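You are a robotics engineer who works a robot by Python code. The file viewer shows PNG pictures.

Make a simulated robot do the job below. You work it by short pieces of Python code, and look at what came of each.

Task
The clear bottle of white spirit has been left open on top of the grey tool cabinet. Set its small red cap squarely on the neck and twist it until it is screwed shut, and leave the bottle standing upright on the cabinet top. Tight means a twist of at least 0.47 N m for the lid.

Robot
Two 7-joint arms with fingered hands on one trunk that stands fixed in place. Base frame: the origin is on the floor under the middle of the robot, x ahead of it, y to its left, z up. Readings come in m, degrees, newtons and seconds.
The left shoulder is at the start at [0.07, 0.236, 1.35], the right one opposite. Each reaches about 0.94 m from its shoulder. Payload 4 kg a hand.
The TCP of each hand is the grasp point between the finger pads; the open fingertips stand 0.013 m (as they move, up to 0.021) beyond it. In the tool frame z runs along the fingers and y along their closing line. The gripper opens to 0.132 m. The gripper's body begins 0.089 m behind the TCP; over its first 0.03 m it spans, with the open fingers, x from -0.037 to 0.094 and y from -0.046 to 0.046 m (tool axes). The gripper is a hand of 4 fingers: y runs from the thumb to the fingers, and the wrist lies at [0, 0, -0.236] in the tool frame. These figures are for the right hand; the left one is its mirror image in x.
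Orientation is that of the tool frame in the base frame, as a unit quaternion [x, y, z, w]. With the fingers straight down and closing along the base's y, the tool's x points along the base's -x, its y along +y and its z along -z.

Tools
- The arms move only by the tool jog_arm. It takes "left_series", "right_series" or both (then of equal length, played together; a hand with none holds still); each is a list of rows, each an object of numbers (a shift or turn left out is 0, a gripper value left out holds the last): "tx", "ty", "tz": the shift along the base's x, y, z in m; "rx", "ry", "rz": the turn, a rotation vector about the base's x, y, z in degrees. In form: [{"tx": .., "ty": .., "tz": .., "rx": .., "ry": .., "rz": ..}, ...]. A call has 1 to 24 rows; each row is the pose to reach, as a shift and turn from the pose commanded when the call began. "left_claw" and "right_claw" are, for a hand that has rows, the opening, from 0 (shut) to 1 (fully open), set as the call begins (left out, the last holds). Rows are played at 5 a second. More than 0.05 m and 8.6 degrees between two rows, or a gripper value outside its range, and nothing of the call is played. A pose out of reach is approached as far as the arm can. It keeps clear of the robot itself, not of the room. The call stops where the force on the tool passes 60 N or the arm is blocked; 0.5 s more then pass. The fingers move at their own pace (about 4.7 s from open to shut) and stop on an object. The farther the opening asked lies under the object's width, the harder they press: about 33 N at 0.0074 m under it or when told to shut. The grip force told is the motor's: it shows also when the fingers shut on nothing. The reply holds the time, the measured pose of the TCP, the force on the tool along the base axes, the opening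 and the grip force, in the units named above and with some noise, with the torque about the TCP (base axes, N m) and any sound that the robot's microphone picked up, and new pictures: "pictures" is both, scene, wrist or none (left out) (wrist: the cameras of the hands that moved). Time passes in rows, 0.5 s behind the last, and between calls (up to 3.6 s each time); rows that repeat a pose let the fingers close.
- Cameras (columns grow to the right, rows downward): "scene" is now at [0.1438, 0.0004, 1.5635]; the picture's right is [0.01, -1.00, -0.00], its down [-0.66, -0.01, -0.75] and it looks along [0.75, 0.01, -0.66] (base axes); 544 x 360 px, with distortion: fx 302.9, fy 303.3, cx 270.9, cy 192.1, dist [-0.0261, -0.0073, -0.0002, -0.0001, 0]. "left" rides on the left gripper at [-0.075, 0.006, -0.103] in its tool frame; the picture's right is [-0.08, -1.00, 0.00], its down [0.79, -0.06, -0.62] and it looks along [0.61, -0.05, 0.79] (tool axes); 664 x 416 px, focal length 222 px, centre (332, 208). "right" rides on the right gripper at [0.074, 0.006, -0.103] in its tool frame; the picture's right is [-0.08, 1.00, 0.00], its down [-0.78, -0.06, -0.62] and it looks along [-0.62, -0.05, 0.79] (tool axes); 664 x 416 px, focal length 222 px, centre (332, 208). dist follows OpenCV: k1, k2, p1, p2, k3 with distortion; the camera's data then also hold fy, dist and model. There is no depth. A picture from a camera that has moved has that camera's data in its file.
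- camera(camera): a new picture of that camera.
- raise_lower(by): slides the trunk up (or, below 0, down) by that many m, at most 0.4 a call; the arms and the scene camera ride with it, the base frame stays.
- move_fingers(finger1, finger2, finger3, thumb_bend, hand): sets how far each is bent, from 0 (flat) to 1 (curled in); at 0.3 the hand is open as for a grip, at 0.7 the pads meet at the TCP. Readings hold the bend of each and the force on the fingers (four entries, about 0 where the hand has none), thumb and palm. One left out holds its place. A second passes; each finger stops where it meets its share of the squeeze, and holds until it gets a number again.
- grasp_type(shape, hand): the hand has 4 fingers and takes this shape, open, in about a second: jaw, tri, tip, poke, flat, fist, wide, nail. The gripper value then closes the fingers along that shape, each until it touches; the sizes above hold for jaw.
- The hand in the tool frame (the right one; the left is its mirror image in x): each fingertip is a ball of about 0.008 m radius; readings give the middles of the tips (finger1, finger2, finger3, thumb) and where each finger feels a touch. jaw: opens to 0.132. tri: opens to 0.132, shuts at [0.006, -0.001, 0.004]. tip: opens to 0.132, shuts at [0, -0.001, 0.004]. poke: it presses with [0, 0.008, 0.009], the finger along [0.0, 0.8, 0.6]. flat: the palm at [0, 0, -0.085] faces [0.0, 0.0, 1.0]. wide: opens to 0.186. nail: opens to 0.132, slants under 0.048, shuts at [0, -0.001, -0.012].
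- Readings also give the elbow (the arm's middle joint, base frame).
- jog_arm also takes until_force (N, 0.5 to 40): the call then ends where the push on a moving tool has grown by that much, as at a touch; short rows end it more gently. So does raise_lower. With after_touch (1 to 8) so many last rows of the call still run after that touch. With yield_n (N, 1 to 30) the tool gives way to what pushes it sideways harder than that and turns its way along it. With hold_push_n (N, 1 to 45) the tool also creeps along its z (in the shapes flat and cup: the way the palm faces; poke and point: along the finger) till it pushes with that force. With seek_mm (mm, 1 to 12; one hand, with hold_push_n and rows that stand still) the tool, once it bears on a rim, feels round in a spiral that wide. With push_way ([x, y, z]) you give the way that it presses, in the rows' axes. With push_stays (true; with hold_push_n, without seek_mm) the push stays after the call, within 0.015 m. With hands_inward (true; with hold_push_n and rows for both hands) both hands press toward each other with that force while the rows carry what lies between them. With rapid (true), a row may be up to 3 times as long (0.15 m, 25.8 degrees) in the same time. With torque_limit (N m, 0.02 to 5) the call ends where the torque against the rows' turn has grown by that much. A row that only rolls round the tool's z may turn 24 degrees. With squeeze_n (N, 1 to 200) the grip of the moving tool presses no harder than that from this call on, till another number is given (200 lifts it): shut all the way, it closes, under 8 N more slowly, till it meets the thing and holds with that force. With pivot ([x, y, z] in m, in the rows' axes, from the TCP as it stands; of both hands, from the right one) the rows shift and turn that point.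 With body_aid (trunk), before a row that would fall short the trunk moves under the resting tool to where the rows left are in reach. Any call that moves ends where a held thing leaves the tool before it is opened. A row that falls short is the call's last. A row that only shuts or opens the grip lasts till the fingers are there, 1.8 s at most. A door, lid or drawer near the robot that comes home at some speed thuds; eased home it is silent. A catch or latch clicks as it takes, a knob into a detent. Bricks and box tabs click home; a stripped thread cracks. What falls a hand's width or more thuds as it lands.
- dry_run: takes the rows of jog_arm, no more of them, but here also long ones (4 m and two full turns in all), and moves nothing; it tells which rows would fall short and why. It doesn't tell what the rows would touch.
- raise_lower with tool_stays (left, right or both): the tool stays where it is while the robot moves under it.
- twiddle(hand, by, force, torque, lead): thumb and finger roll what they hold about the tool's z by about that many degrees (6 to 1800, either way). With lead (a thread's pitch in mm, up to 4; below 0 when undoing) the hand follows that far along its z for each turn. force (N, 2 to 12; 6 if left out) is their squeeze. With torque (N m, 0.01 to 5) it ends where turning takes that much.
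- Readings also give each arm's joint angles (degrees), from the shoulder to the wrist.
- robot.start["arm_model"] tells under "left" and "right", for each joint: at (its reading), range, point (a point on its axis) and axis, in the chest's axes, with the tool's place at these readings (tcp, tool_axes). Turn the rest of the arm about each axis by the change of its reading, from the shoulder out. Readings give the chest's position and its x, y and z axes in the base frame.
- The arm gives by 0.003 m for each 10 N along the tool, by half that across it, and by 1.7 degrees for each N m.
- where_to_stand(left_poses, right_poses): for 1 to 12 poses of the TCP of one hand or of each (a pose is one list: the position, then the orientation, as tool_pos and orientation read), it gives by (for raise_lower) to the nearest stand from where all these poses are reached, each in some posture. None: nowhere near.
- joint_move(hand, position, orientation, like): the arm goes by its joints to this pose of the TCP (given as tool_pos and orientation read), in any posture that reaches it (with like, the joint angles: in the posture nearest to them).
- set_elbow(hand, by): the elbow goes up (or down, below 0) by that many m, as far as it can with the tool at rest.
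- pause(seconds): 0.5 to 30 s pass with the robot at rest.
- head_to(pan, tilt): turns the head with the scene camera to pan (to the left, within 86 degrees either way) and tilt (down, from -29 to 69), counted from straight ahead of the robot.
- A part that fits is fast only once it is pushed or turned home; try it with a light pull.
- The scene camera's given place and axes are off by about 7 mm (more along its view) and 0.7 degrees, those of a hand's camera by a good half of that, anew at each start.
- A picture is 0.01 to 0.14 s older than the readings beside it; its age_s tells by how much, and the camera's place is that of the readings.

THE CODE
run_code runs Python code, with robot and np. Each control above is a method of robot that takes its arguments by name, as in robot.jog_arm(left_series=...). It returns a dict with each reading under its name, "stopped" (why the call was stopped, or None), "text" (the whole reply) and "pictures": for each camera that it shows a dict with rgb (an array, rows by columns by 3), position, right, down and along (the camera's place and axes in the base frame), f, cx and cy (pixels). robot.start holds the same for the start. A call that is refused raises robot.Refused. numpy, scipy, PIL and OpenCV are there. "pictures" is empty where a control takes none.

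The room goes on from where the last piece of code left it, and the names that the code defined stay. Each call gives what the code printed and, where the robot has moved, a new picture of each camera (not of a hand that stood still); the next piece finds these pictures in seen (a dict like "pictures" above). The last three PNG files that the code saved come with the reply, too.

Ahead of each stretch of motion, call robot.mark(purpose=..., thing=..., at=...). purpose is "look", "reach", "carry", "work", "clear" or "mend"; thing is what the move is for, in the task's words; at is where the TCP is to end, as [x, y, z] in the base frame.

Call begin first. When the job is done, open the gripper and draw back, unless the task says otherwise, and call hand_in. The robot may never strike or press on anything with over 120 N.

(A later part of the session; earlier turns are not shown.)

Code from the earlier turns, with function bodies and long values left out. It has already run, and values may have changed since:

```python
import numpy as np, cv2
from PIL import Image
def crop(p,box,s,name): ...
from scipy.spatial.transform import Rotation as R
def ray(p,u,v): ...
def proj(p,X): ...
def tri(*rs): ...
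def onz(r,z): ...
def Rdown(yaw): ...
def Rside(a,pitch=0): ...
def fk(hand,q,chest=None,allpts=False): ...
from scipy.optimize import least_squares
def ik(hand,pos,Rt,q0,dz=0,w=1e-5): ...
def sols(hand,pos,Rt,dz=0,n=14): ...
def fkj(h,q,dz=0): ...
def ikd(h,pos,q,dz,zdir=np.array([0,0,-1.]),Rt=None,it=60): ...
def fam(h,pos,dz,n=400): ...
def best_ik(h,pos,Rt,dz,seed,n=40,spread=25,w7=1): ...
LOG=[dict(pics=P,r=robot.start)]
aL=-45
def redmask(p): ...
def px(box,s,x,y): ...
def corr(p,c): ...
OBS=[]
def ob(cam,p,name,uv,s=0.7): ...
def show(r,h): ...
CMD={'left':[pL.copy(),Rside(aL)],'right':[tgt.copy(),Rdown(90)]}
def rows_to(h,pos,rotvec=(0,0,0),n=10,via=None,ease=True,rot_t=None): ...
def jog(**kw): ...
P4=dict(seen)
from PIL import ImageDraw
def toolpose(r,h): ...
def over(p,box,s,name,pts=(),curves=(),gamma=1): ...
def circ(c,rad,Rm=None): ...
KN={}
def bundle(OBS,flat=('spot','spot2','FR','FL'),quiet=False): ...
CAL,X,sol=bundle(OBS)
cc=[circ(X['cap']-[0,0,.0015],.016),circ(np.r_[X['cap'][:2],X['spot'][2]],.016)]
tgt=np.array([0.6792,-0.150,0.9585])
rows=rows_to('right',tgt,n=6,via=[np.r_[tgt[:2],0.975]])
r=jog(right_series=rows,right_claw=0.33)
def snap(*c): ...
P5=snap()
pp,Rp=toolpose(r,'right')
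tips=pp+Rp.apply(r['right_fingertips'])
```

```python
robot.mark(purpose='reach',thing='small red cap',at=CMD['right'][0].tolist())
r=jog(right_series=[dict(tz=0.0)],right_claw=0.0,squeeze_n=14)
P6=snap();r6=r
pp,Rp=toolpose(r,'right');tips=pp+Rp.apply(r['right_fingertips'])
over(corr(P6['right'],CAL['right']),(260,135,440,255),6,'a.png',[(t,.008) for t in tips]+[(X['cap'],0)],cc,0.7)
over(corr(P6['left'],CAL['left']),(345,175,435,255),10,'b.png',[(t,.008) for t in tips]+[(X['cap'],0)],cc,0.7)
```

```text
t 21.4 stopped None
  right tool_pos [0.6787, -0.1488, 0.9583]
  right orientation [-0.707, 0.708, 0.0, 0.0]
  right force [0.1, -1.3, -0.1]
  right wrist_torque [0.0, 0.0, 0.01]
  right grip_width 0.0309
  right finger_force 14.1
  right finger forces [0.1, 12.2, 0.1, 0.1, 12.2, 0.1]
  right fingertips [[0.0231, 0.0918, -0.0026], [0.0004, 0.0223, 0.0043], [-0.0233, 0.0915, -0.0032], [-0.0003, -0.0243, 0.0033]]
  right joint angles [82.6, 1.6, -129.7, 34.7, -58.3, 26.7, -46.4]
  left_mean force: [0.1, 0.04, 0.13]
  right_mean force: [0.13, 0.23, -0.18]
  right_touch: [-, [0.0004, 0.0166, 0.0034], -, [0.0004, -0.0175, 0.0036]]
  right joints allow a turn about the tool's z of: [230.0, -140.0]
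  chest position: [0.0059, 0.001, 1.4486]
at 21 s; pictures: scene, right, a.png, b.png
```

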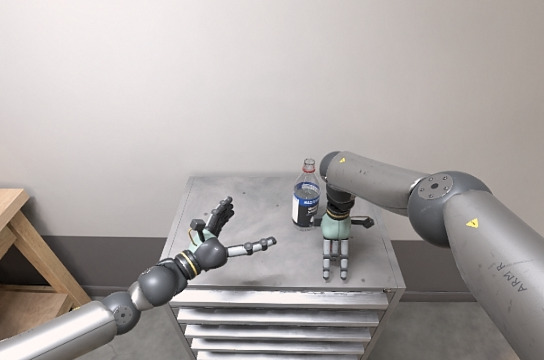

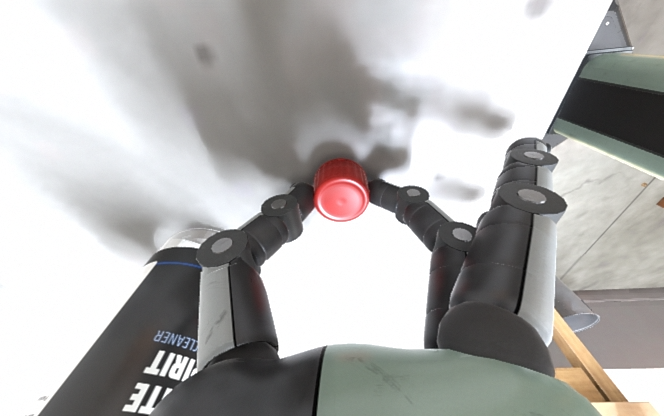

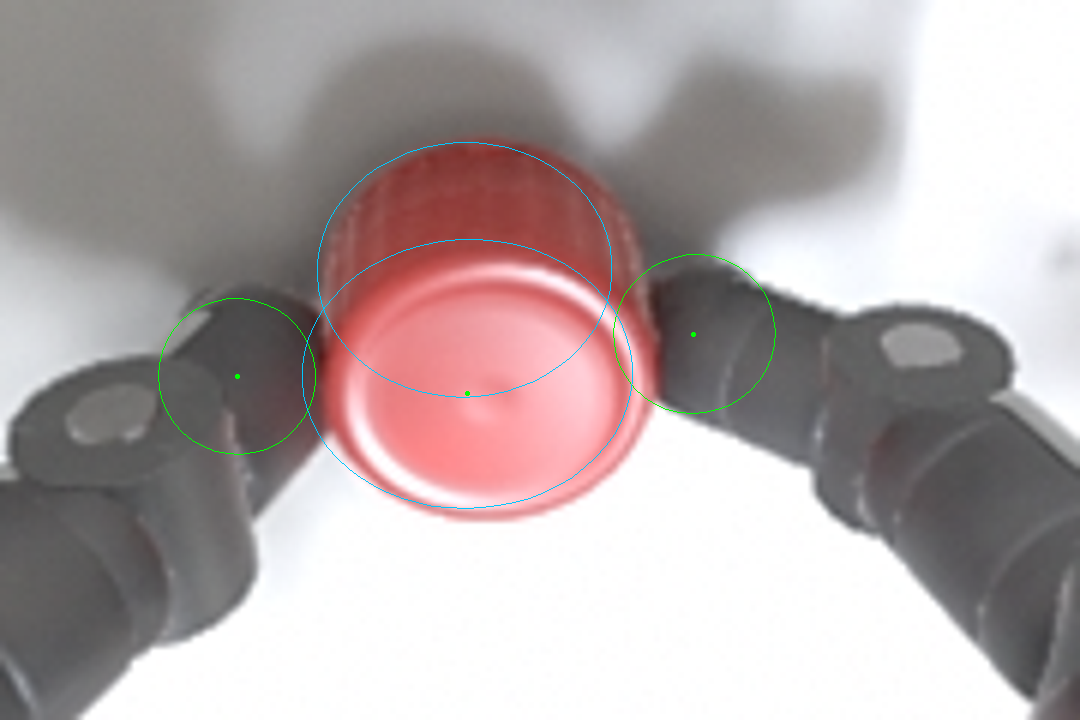

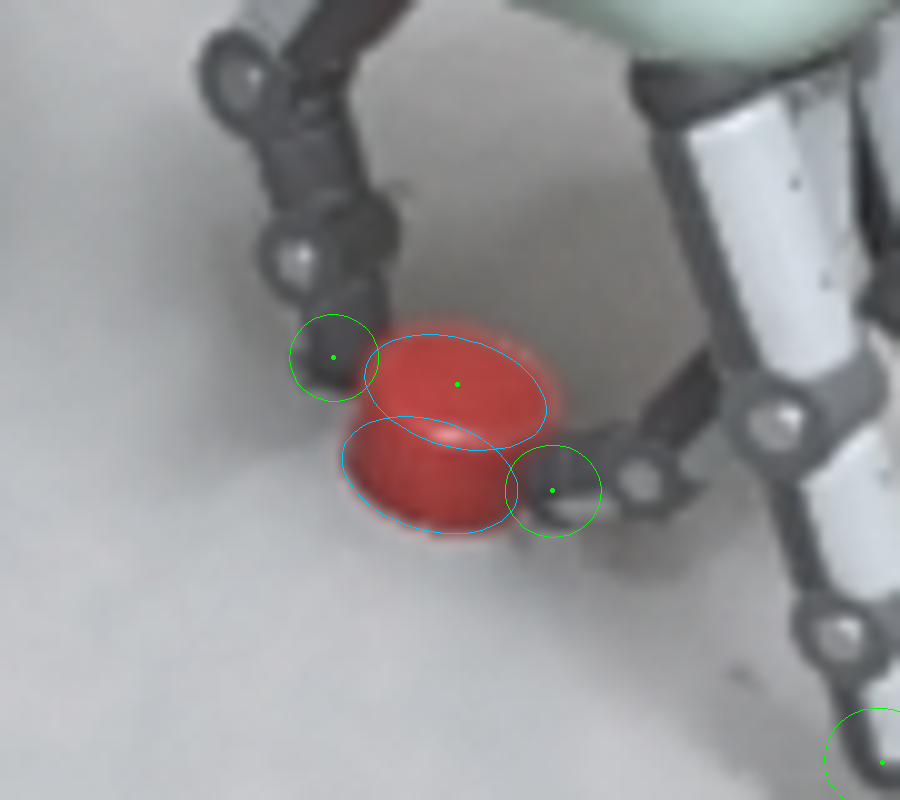

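```python
B=X['label'].copy();aL2=-33
tL=np.array([B[0],B[1],1.052])-0.001*Rside(aL2).apply([0,0,1])
tR=np.array([0.65,-0.17,1.26])
rowsR=rows_to('right',tR,(0,0,65),n=16,via=[[0.679,-0.155,1.12],[0.66,-0.17,1.24]],rot_t=lambda t:t**1.6)
rowsL=rows_to('left',tL,(0,0,aL2-aL),n=16,via=[CMD['left'][0],tL-0.09*Rside(aL2).apply([0,0,1])],rot_t=lambda t:min(1,t*1.3))
print(robot.dry_run(right_series=rowsR,left_series=rowsL)['text'])
for a,b in zip(rowsR,rowsL): print((CMD['right'][0]+[a['tx'],a['ty'],a['tz']]).round(3),round(a['rz']),(CMD['left'][0]+[b['tx'],b['ty'],b['tz']]).round(3))
```

```text
every row is in reach
left fingertips at the last pose, as now bent (base frame): [[0.837, -0.023, 1.075], [0.837, -0.023, 1.052], [0.837, -0.023, 1.029], [0.755, -0.148, 1.052]]
right fingertips at the last pose, as now bent (base frame): [[0.632, -0.263, 1.263], [0.641, -0.19, 1.256], [0.59, -0.244, 1.263], [0.66, -0.148, 1.257]]
[ 0.679 -0.151  0.976] 1 [0.62 0.07 1.13]
[ 0.679 -0.151  0.998] 2 [0.622 0.068 1.128]
[ 0.678 -0.153  1.024] 4 [0.625 0.064 1.126]
[ 0.677 -0.154  1.051] 7 [0.631 0.059 1.122]
[ 0.675 -0.156  1.08 ] 10 [0.639 0.05  1.116]
[ 0.673 -0.158  1.109] 14 [0.65  0.039 1.108]
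[ 0.671 -0.16   1.136] 17 [0.663 0.027 1.1  ]
[ 0.668 -0.162  1.162] 21 [0.678 0.012 1.091]
[ 0.665 -0.164  1.186] 26 [ 0.695 -0.003  1.082]
[ 0.662 -0.166  1.206] 31 [ 0.712 -0.019  1.074]
[ 0.66  -0.167  1.223] 36 [ 0.729 -0.033  1.066]
[ 0.657 -0.168  1.236] 41 [ 0.745 -0.047  1.06 ]
[ 0.655 -0.169  1.246] 47 [ 0.76  -0.059  1.056]
[ 0.653 -0.17   1.253] 52 [ 0.774 -0.069  1.054]
[ 0.651 -0.17   1.257] 59 [ 0.784 -0.077  1.052]
[ 0.65 -0.17  1.26] 65 [ 0.793 -0.082  1.052]
at 21 s; pictures: scene
```

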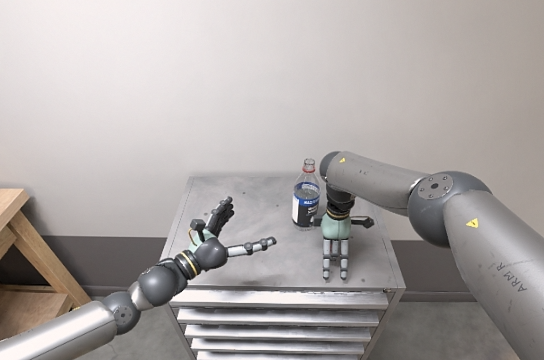

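```python
robot.mark(purpose='reach',thing='bottle of white spirit',at=tL.tolist())
r=jog(right_series=rowsR,left_series=rowsL,left_claw=0.85)
P7=snap();r7=r
pp,Rp=toolpose(r,'left');tips=pp+Rp.apply(r['left_fingertips'])
over(corr(P7['left'],CAL['left']),(130,0,530,360),3,'a.png',[(t,.008) for t in tips],[circ(B,.038),circ(np.r_[B[:2],0.942],.036)],0.7)
```

```text
t 25.8 stopped None
  left tool_pos [0.7928, -0.0827, 1.0513]
  left orientation [0.201, 0.679, -0.202, 0.677]
  left force [0.5, -0.5, -0.8]
  left wrist_torque [0.01, 0.01, 0.0]
  left grip_width 0.1103
  left finger_force 0.1
  left finger forces [0.1, 0.1, 0.1, 0.1, 0.1, 0.0]
  left fingertips [[-0.0232, 0.0638, 0.0055], [0.0008, 0.0638, 0.0044], [0.0232, 0.0637, 0.0059], [0.0004, -0.0656, 0.004]]
  left joint angles [40.4, 0.9, -60.0, 41.3, 16.6, 14.4, 130.5]
  right_touch: [-, [-0.0003, 0.0173, 0.0039], -, [0.0007, -0.0162, 0.0026]]
  left joints allow a turn about the tool's z of: [360.0, -100.0]
  right joints allow a turn about the tool's z of: [280.0, -80.0]
  chest position: [0.0051, 0.0, 1.4497]
t 25.8 stopped None
  right tool_pos [0.6493, -0.171, 1.2597]
  right orientation [0.977, -0.215, -0.001, 0.002]
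  right force [0.3, -0.1, -0.1]
  right wrist_torque [0.0, 0.03, 0.01]
  right grip_width 0.0309
  right finger_force 14.0
  right finger forces [0.0, 12.3, 0.1, 0.0, 12.3, 0.1]
  right fingertips [[0.0229, 0.0775, 0.0043], [0.0004, 0.0223, 0.0043], [-0.0235, 0.0842, 0.0019], [-0.0003, -0.0243, 0.0033]]
  right joint angles [121.8, 12.9, -132.0, 69.1, -69.5, 40.5, -103.2]
  right_touch: [-, [-0.0003, 0.0173, 0.0039], -, [0.0007, -0.0162, 0.0026]]
  left joints allow a turn about the tool's z of: [360.0, -100.0]
  right joints allow a turn about the tool's z of: [280.0, -80.0]
  chest position: [0.0051, 0.0, 1.4497]
at 26 s; pictures: scene, right, left, a.png
```

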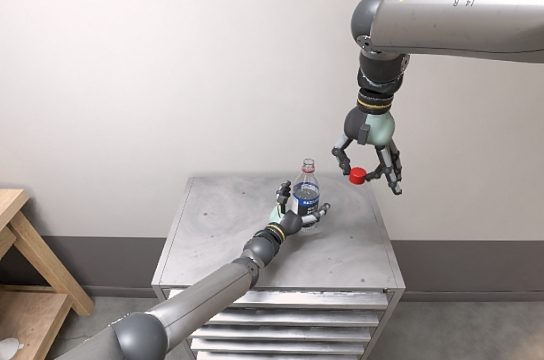

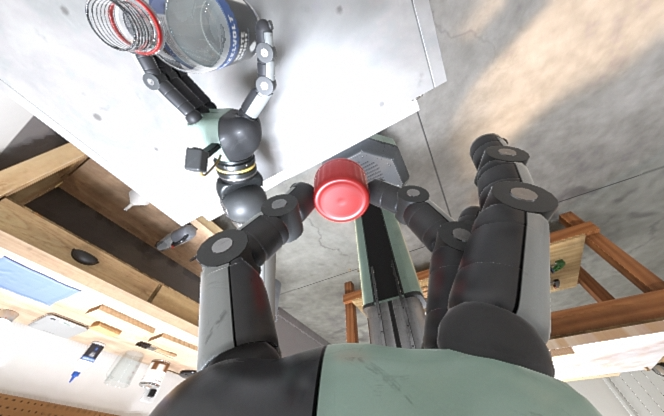

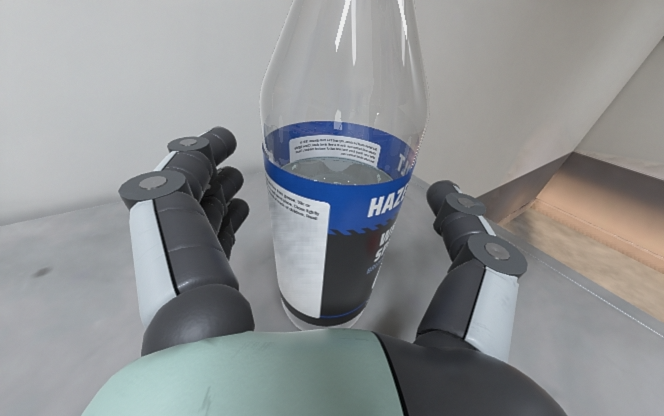

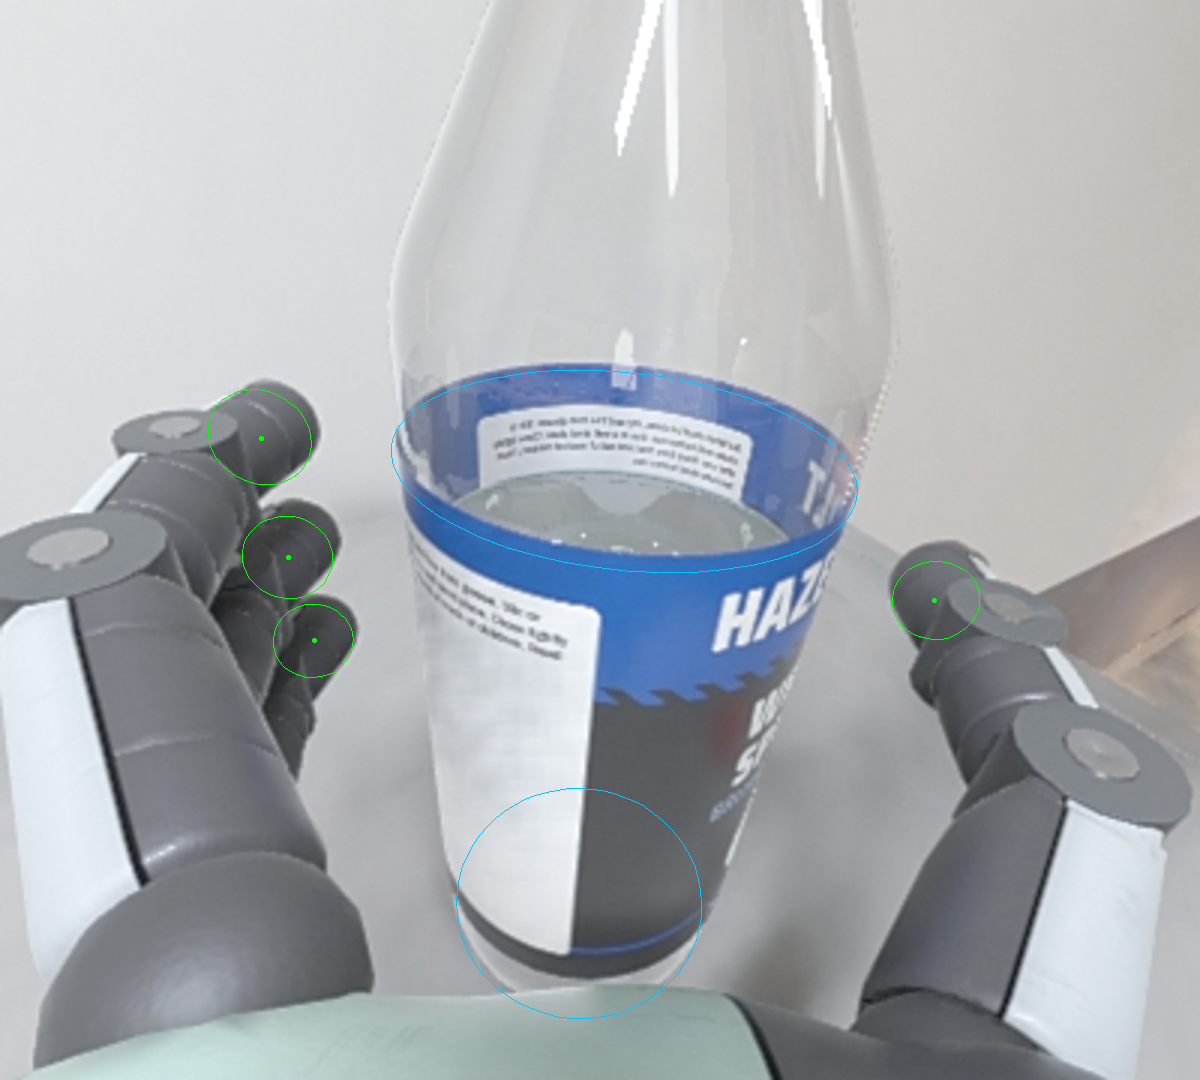

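```python
robot.mark(purpose='reach',thing='bottle of white spirit',at=tL.tolist())
r=jog(left_series=[dict(tz=0.0)],left_claw=0.0,squeeze_n=25)
P8=snap();r8=r
pp,Rp=toolpose(r,'left');tips=pp+Rp.apply(r['left_fingertips'])
over(corr(P8['left'],CAL['left']),(130,0,530,360),3,'a.png',[(t,.008) for t in tips],[circ(B,.038),circ(np.r_[B[:2],0.942],.036)],0.7)
```

```text
t 28.4 stopped None
  left tool_pos [0.795, -0.0821, 1.0518]
  left orientation [0.201, 0.678, -0.202, 0.677]
  left force [1.3, 0.5, 1.0]
  left wrist_torque [0.01, -0.02, 0.01]
  left grip_width 0.0679
  left finger_force 25.1
  left finger forces [8.0, 8.0, 8.0, 0.0, 23.1, 0.0]
  left fingertips [[-0.0237, 0.0417, 0.0061], [-0.0006, 0.0425, 0.005], [0.0226, 0.0421, 0.0054], [0.0005, -0.0436, 0.0041]]
  left joint angles [40.5, 0.8, -60.0, 40.9, 16.7, 14.7, 130.5]
  left_mean force: [0.39, 0.39, 0.39]
  left_touch: [[-0.0232, 0.0378, 0.0041], [-0.0004, 0.0366, 0.0039], [0.0221, 0.0369, 0.003], [-0.0007, -0.037, 0.0035]]
  right_mean force: [-0.04, 0.07, -0.08]
  right_touch: [-, [-0.0001, 0.0168, 0.0041], -, [-0.0002, -0.0171, 0.0032]]
  left joints allow a turn about the tool's z of: [360.0, -100.0]
  chest position: [0.0052, 0.0001, 1.4497]
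at 28 s; pictures: scene, left, a.png
```

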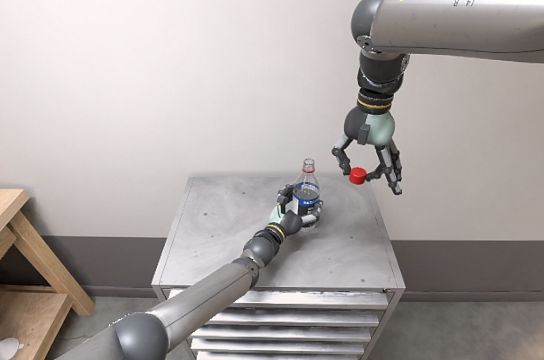

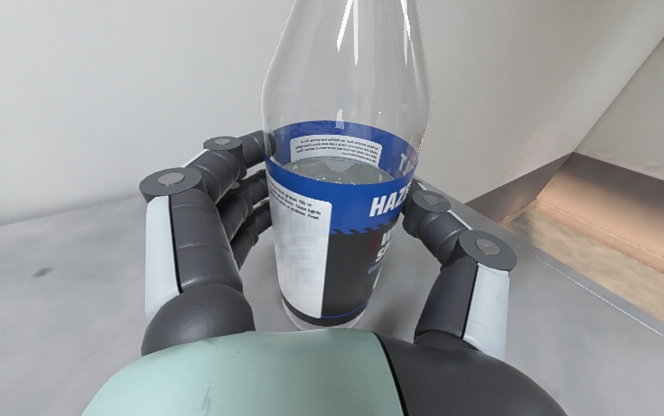

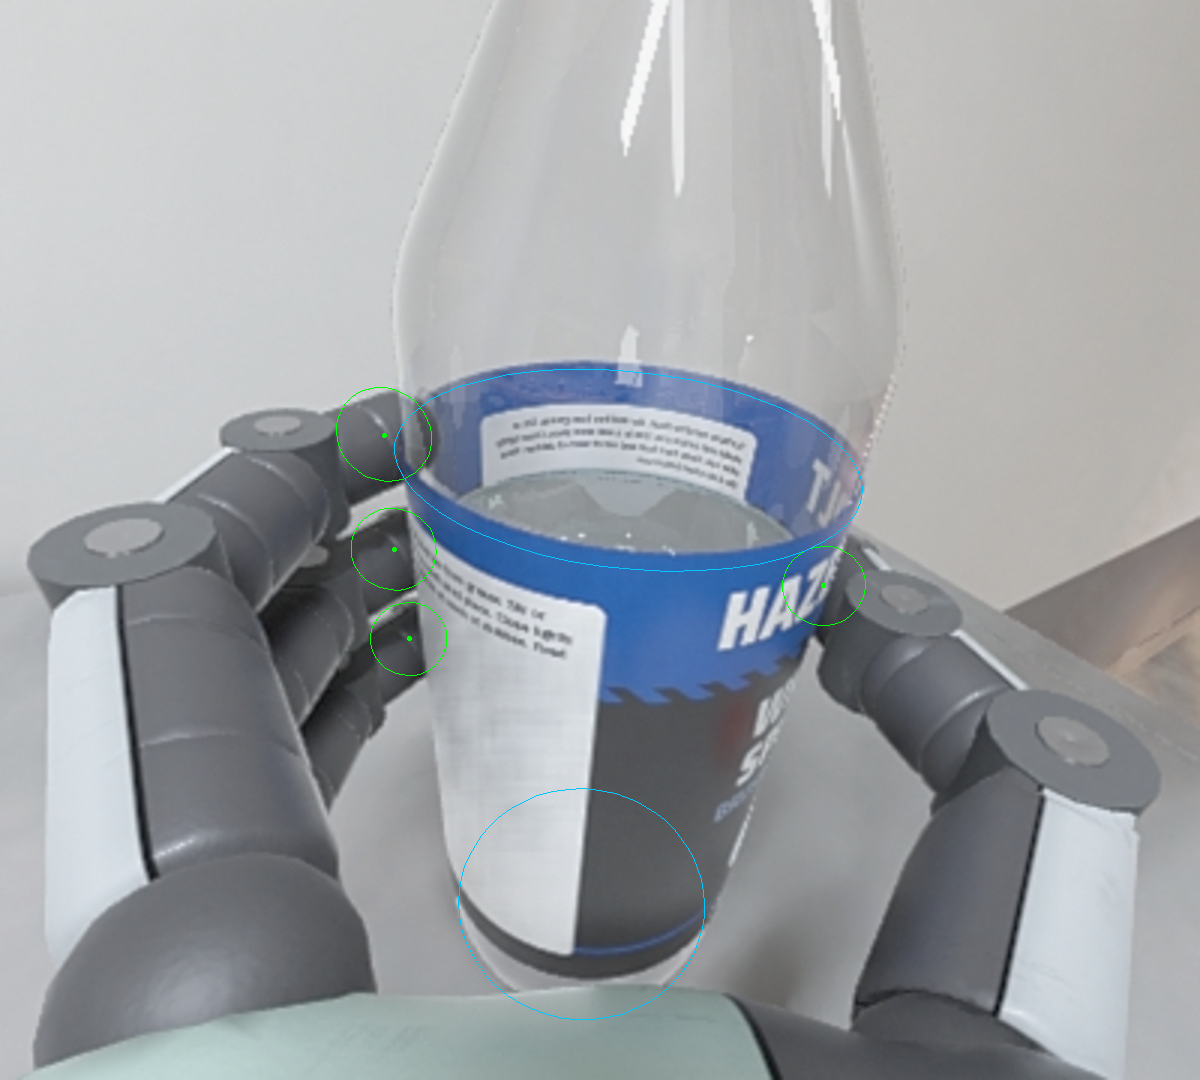

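```python
p0=CMD['left'][0];tL2=np.array([0.648,-0.083,p0[2]-0.0005])
n=18;rowsL=[]
for i in range(1,n+1):
    t=i/n;u=np.clip((t-0.08)/0.76,0,1);s=u*u*(3-2*u)
    h=0.016*np.sin(np.pi*t)**1.0 if i<n else 0
    d=(tL2-p0)*s;rowsL.append(dict(tx=float(d[0]),ty=float(d[1]),tz=float(d[2]+h)))
tR=np.array([0.650,-0.085,1.255])
rowsR=rows_to('right',tR,(0,0,62),n=n)
print(robot.dry_run(right_series=rowsR,left_series=rowsL)['text'])
robot.mark(purpose='carry',thing='bottle of white spirit',at=tL2.tolist())
r=jog(right_series=rowsR,left_series=rowsL)
P9=snap();r9=r
```

```text
every row is in reach
left fingertips at the last pose, as now bent (base frame): [[0.675, -0.05, 1.075], [0.675, -0.05, 1.052], [0.675, -0.05, 1.029], [0.627, -0.122, 1.052]]
right fingertips at the last pose, as now bent (base frame): [[0.715, -0.133, 1.251], [0.663, -0.103, 1.251], [0.682, -0.166, 1.253], [0.636, -0.066, 1.252]]
t 33.2 stopped None
  left tool_pos [0.6476, -0.0833, 1.0517]
  left orientation [0.2, 0.679, -0.203, 0.677]
  left force [0.2, -0.3, -2.7]
  left wrist_torque [0.03, 0.01, 0.0]
  left grip_width 0.0678
  left finger_force 24.9
  left finger forces [8.2, 8.2, 8.2, 0.1, 24.7, 0.0]
  left fingertips [[-0.0237, 0.0417, 0.0061], [-0.0006, 0.0425, 0.005], [0.0226, 0.0421, 0.0054], [0.0005, -0.0436, 0.0041]]
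  left joint angles [24.3, 16.0, -66.7, 79.2, 27.3, -0.8, 122.1]
  left_touch: [[-0.0235, 0.0371, 0.004], [-0.0005, 0.037, 0.0044], [0.0233, 0.0372, 0.004], [0.0001, -0.0367, 0.0029]]
  right_touch: [-, [-0.0004, 0.0175, 0.0036], -, [0.0004, -0.0178, 0.0028]]
  left joints allow a turn about the tool's z of: [340.0, -90.0]
  right joints allow a turn about the tool's z of: [340.0, -30.0]
  chest position: [0.0052, 0.0007, 1.4509]
t 33.2 stopped None
  right tool_pos [0.6502, -0.0849, 1.255]
  right orientation [0.949, 0.316, -0.001, -0.001]
  right force [0.0, 0.2, -1.0]
  right wrist_torque [-0.02, -0.02, 0.01]
  right grip_width 0.0309
  right finger_force 13.5
  right finger forces [0.1, 12.4, 0.0, 0.1, 12.2, 0.0]
  right fingertips [[0.0229, 0.0775, 0.0043], [0.0004, 0.0223, 0.0043], [-0.0235, 0.0842, 0.0019], [-0.0003, -0.0243, 0.0033]]
  right joint angles [122.5, 1.7, -136.1, 66.3, -60.9, 47.0, -153.4]
  left_touch: [[-0.0235, 0.0371, 0.004], [-0.0005, 0.037, 0.0044], [0.0233, 0.0372, 0.004], [0.0001, -0.0367, 0.0029]]
  right_touch: [-, [-0.0004, 0.0175, 0.0036], -, [0.0004, -0.0178, 0.0028]]
  left joints allow a turn about the tool's z of: [340.0, -90.0]
  right joints allow a turn about the tool's z of: [340.0, -30.0]
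  chest position: [0.0052, 0.0007, 1.4509]
at 33 s; pictures: scene, right, left
```

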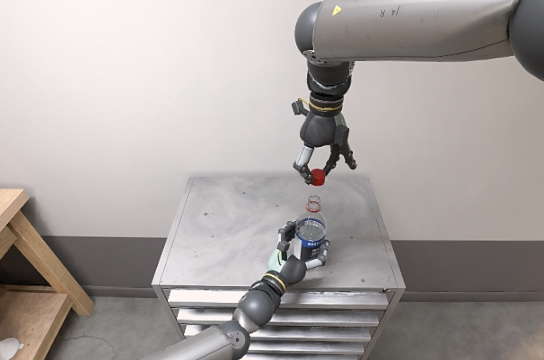

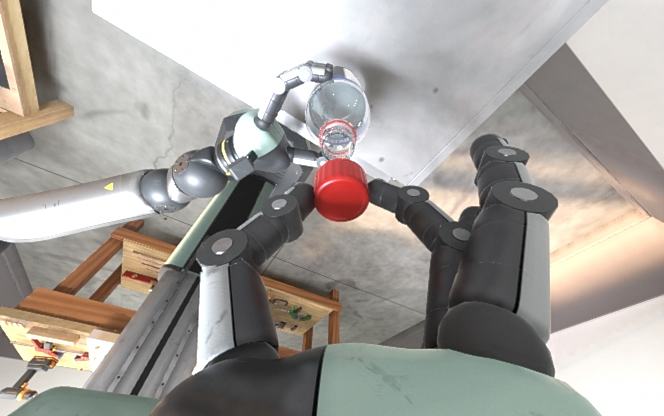

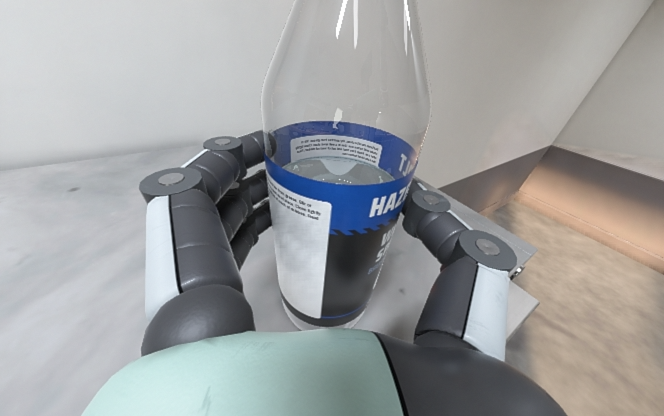

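```python
def avg(cam,n=6):
    ps=[robot.camera(camera=cam)['pictures'][cam] for i in range(n)]
    q=dict(ps[0]);q['rgb']=np.mean([p['rgb'] for p in ps],0).round().astype(np.uint8)
    for k in ('position','right','down','along'): q[k]=np.mean([p[k] for p in ps],0)
    print(cam,np.std([p['position'] for p in ps],0),np.std([p['rgb'].astype(float) for p in ps],0).mean())
    return q
rc=robot.camera(camera='right');print(rc['text'][:300])
P9={'right':avg('right'),'scene':avg('scene')}
N0=X['neck']+(tL2-tL)
pp,Rp=toolpose(r9,'right')
capc=[circ(pp+Rp.apply([0,0,z]),.0163,Rp) for z in (-0.004,0.0168)]
nk=[circ(N0,.014),circ(N0-[0,0,.024],.016)]
print(N0)
over(corr(P9['right'],CAL['right']),(295,105,385,230),8,'a.png',[(N0,0)],capc+nk,0.9)
over(corr(P9['scene'],CAL['scene']),(290,160,340,225),14,'b.png',[(N0,0)],capc+nk,0.9)
crop(P9['right'],(305,110,370,175),14,'c.png')
```

```text
taken
right [0. 0. 0.] 3.8469503167567134
scene [0. 0. 0.] 0.6629134053899213
[ 0.64886881 -0.08354292  1.18270131]
at 33 s; pictures: a.png, b.png, c.png
```

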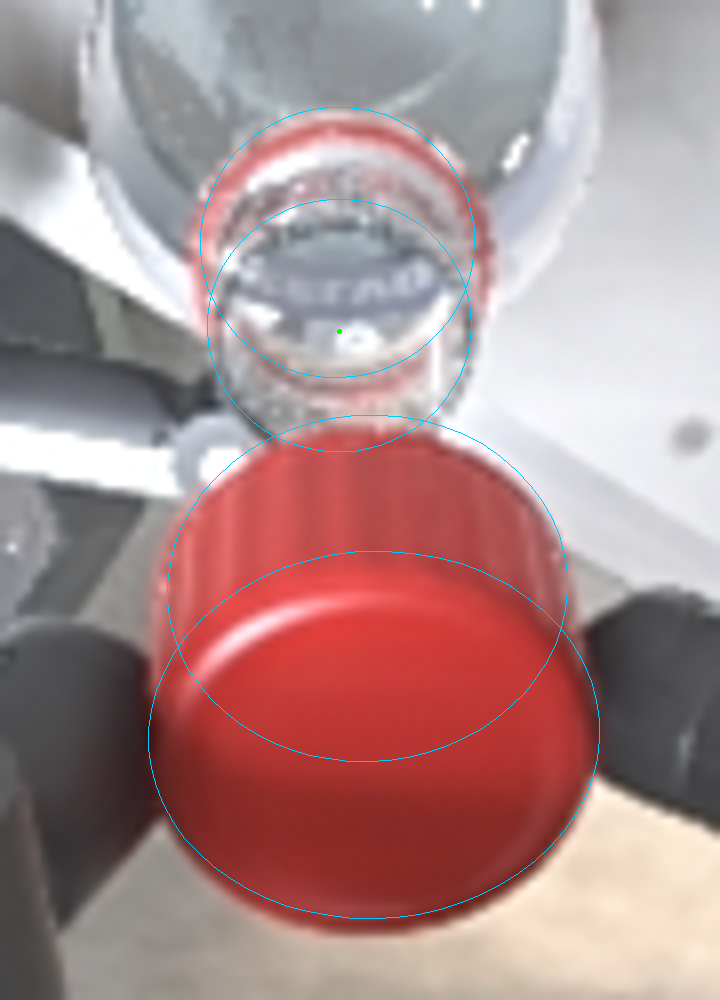

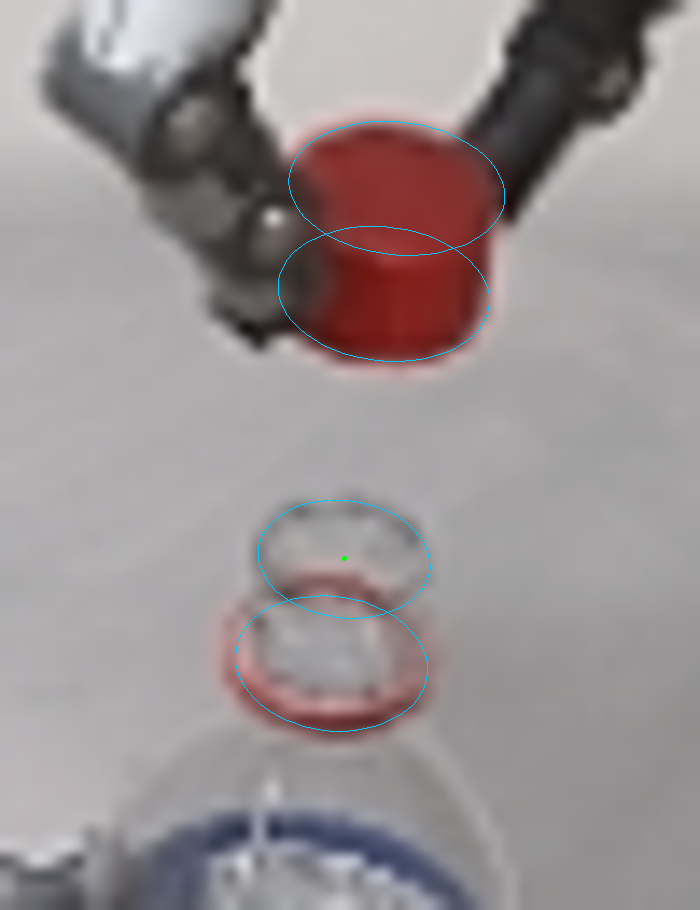

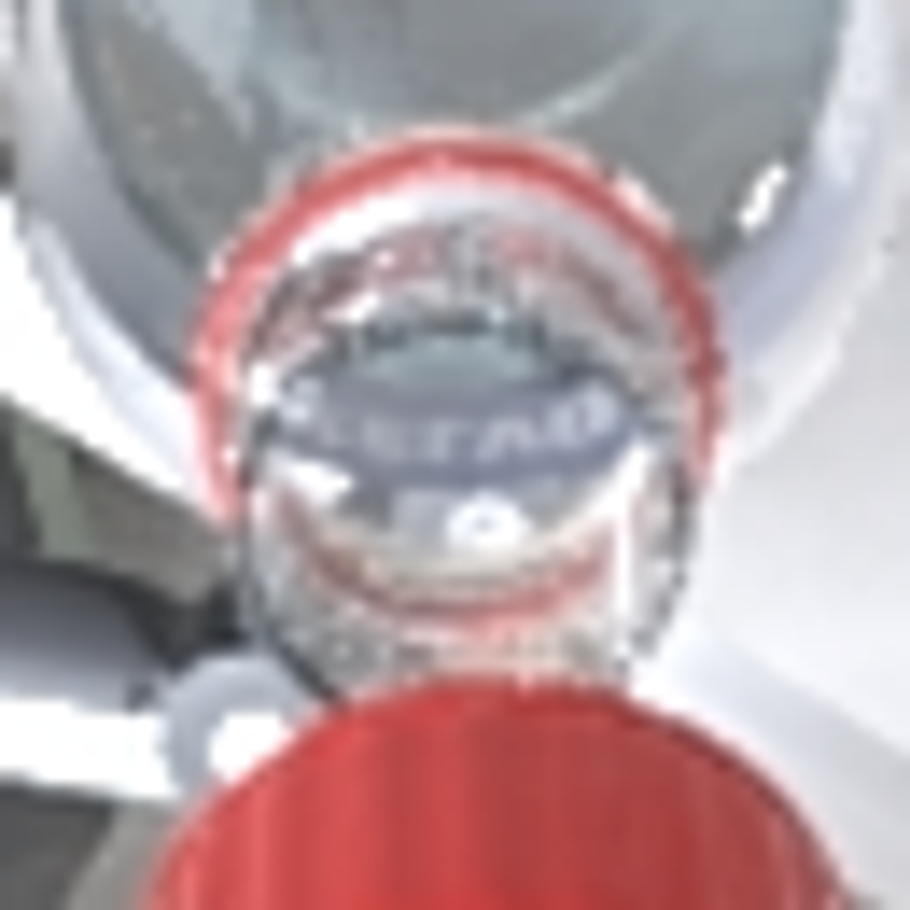

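```python
cr,cs=corr(P9['right'],CAL['right']),corr(P9['scene'],CAL['scene'])
c0=pp+Rp.apply([0,0,0.0064])
C,e=tri(ray(cr,*(proj(cr,c0)[0]+np.array([-3,15])/8)),ray(cs,*(proj(cs,c0)[0]+np.array([-6,2])/14)));print('cap',C,e,Rp.inv().apply(C-pp))
N,e=tri(ray(cr,*px((295,105),8,346,345)),ray(cs,*px((290,160),14,340,557)));print('neck',N,e)
Rg,e=tri(ray(cr,*px((295,105),8,343,266)),ray(cs,*px((290,160),14,329,655)));print('ring',Rg,e)
print('tool',pp,Rp.apply([0,0,1]),CMD['right'][0],CMD['right'][1].apply([0,0,1]))
print('offset',N-C,Rg-C)
```

```text
cap [ 0.6493 -0.0845  1.2492] [0.0007, 0.0007] [-0.0004732  -0.00084503  0.00580276]
neck [ 0.6484 -0.0837  1.1837] [0.001, 0.001]
ring [ 0.6483 -0.0838  1.1612] [0.0009, 0.0009]
tool [ 0.6502 -0.0849  1.255 ] [-0.00252884  0.00126542 -0.999996  ] [ 0.65  -0.085  1.255] [ 0.  0. -1.]
offset [-0.0009  0.0008 -0.0655] [-0.001   0.0007 -0.088 ]
at 33 s; pictures: none, as the robot has not moved
```

```python
tR=np.array([0.6491,-0.0842,1.204])
n=6
rowsR=rows_to('right',tR,(0,0,8),n=n)
rowsL=rows_to('left',CMD['left'][0]-[0,0,0.0012],n=n)
robot.mark(purpose='carry',thing='small red cap',at=tR.tolist())
r=jog(right_series=rowsR,left_series=rowsL)
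r10=r;P10={'right':avg('right',3),'scene':avg('scene',3)}
pp,Rp=toolpose(r,'right')
def view(Pk,r):
    pp,Rp=toolpose(r,'right')
    capc=[circ(pp+Rp.apply([-.0005,-.0008,z]),.0165,Rp) for z in (-0.0045,0.0162)]
    nk=[circ(N,.014),circ(Rg,.017)]
    over(corr(Pk['right'],CAL['right']),(295,110,390,235),8,'a.png',[],capc+nk,0.9)
    over(corr(Pk['scene'],CAL['scene']),(285,175,340,225),16,'b.png',[],capc+nk,0.9)
view(P10,r)
```

```text
t 34.8 stopped None
  left tool_pos [0.6477, -0.0833, 1.0516]
  left orientation [0.199, 0.679, -0.201, 0.677]
  left force [0.0, -0.6, 0.6]
  left wrist_torque [0.01, -0.02, 0.01]
  left grip_width 0.0681
  left finger_force 24.4
  left finger forces [8.1, 8.0, 8.1, 0.1, 25.0, 0.1]
  left fingertips [[-0.0237, 0.0417, 0.0061], [-0.0006, 0.0425, 0.005], [0.0226, 0.0421, 0.0054], [0.0005, -0.0436, 0.0041]]
  left joint angles [24.3, 16.0, -66.7, 79.2, 27.2, -0.8, 122.1]
  left_touch: [[-0.0229, 0.0371, 0.0039], [-0.0004, 0.0364, 0.0041], [0.023, 0.0366, 0.0038], [0.0002, -0.0369, 0.0022]]
  right_touch: [-, [0.0008, 0.0167, 0.0039], -, [-0.0001, -0.018, 0.0026]]
  left joints allow a turn about the tool's z of: [340.0, -90.0]
  right joints allow a turn about the tool's z of: [350.0, -20.0]
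  chest position: [0.0048, 0.0004, 1.4509]
t 34.8 stopped None
  right tool_pos [0.6496, -0.0847, 1.203]
  right orientation [0.924, 0.382, 0.001, 0.001]
  right force [-0.3, -0.5, -0.2]
  right wrist_torque [-0.01, -0.02, -0.02]
  right grip_width 0.0309
  right finger_force 13.9
  right finger forces [0.0, 12.4, 0.0, 0.0, 12.3, 0.0]
  right fingertips [[0.0229, 0.0775, 0.0043], [0.0004, 0.0223, 0.0043], [-0.0235, 0.0842, 0.0019], [-0.0003, -0.0243, 0.0033]]
  right joint angles [118.6, 2.4, -137.2, 69.0, -55.5, 41.8, -157.3]
  left_touch: [[-0.0229, 0.0371, 0.0039], [-0.0004, 0.0364, 0.0041], [0.023, 0.0366, 0.0038], [0.0002, -0.0369, 0.0022]]
  right_touch: [-, [0.0008, 0.0167, 0.0039], -, [-0.0001, -0.018, 0.0026]]
  left joints allow a turn about the tool's z of: [340.0, -90.0]
  right joints allow a turn about the tool's z of: [350.0, -20.0]
  chest position: [0.0048, 0.0004, 1.4509]
right [0. 0. 0.] 6.39037716649996
scene [0. 0. 0.] 0.5377084201286956
at 35 s; pictures: scene, right, left, a.png, b.png
```

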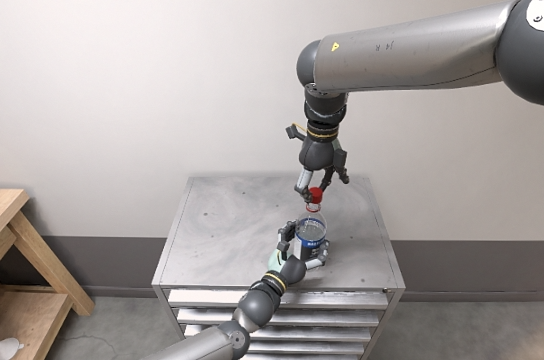

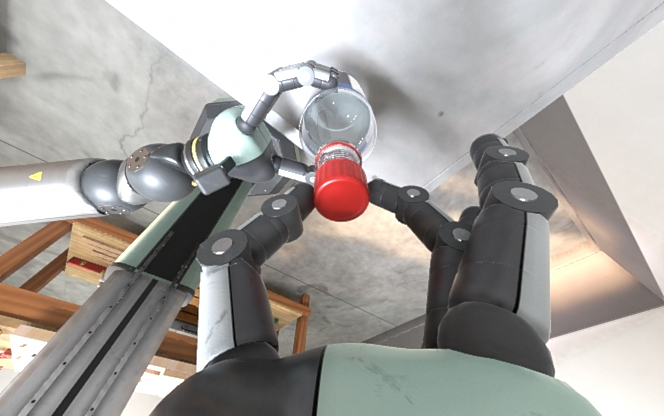

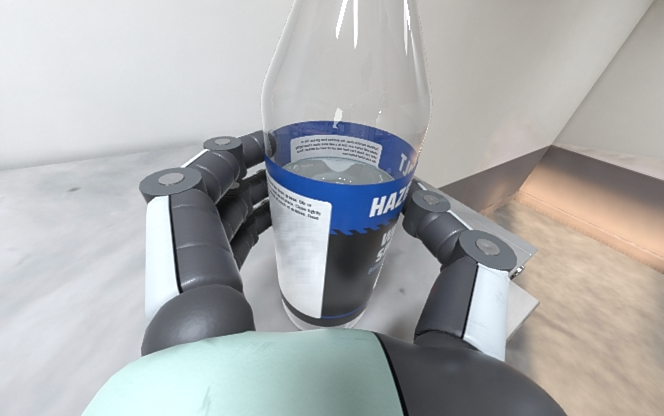

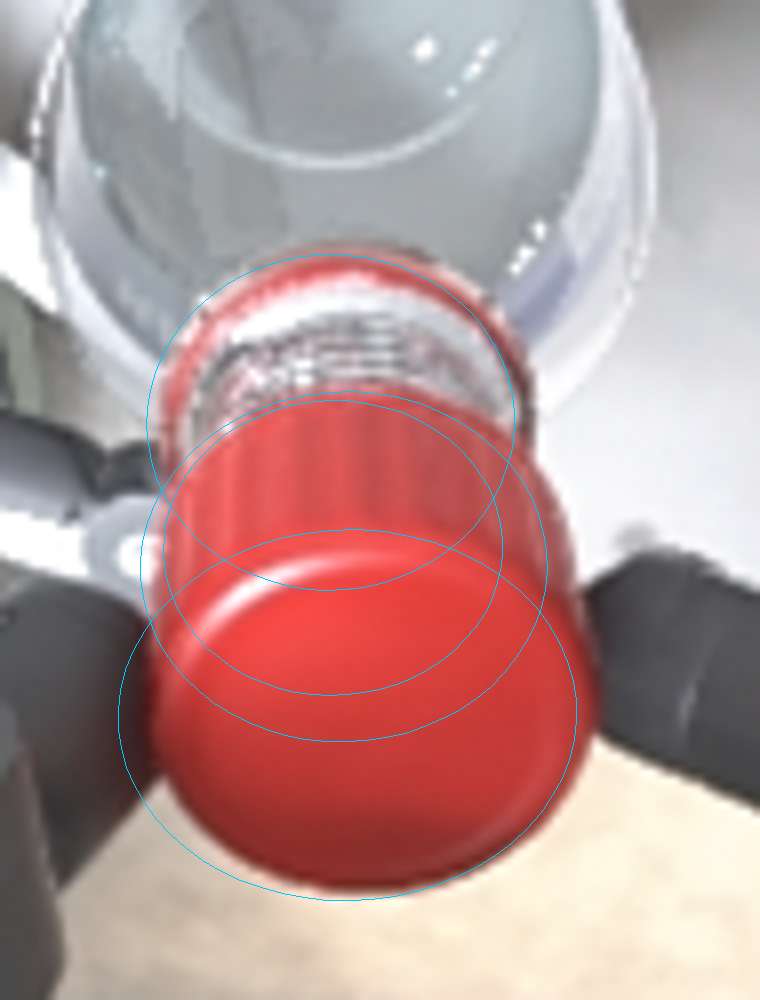

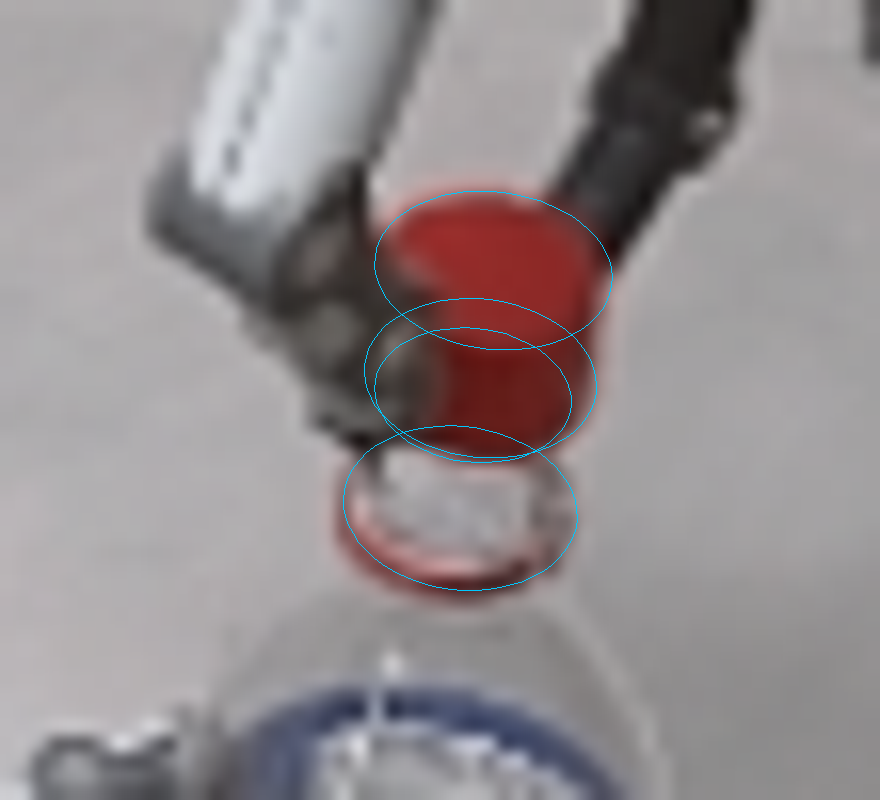

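```python
rows=[dict(tx=-0.0007,ty=0.0012,tz=-z) for z in [0.0008]+list(np.arange(0.002,0.0225,0.0015))]
robot.mark(purpose='carry',thing='small red cap',at=[0.6484,-0.083,1.186])
r=jog(right_series=rows,until_force=3.5)
r11=r;P11={'right':avg('right',1),'scene':avg('scene',1)}
view(P11,r)
```

```text
t 38.2 stopped stopped in row 15 (right hand): the force on the tool changed by as much as was asked; the commanded pose now lies on the row's line, as far along as the tool got
  right tool_pos [0.6482, -0.0825, 1.1862]
  right orientation [0.924, 0.382, 0.001, 0.002]
  right force [0.2, -1.4, 0.4]
  right wrist_torque [-0.06, -0.02, 0.01]
  right grip_width 0.0299
  right finger_force 14.2
  right finger forces [0.0, 12.6, 0.0, 0.0, 11.9, 0.1]
  right fingertips [[0.0229, 0.0775, 0.0043], [0.0002, 0.0227, 0.0049], [-0.0232, 0.0854, 0.0007], [0.0001, -0.023, 0.0034]]
  right joint angles [117.0, 2.5, -137.1, 69.5, -54.6, 39.9, -156.4]
  left_touch: [[-0.0232, 0.037, 0.0034], [0.0, 0.0368, 0.0041], [0.0239, 0.037, 0.0037], [-0.0002, -0.0373, 0.0029]]
  right_touch: [-, [-0.0008, 0.0178, 0.0049], -, [0.0006, -0.0157, 0.0022]]
  right joints allow a turn about the tool's z of: [340.0, -20.0]
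  chest position: [0.0052, 0.0004, 1.4508]
  stopped in row 15 (right hand): the force on the tool changed by as much as was asked; the commanded pose now lies on the row's line, as far along as the tool got
right [0. 0. 0.] 0.0
scene [0. 0. 0.] 0.0
at 38 s; pictures: scene, right, left, a.png, b.png
```

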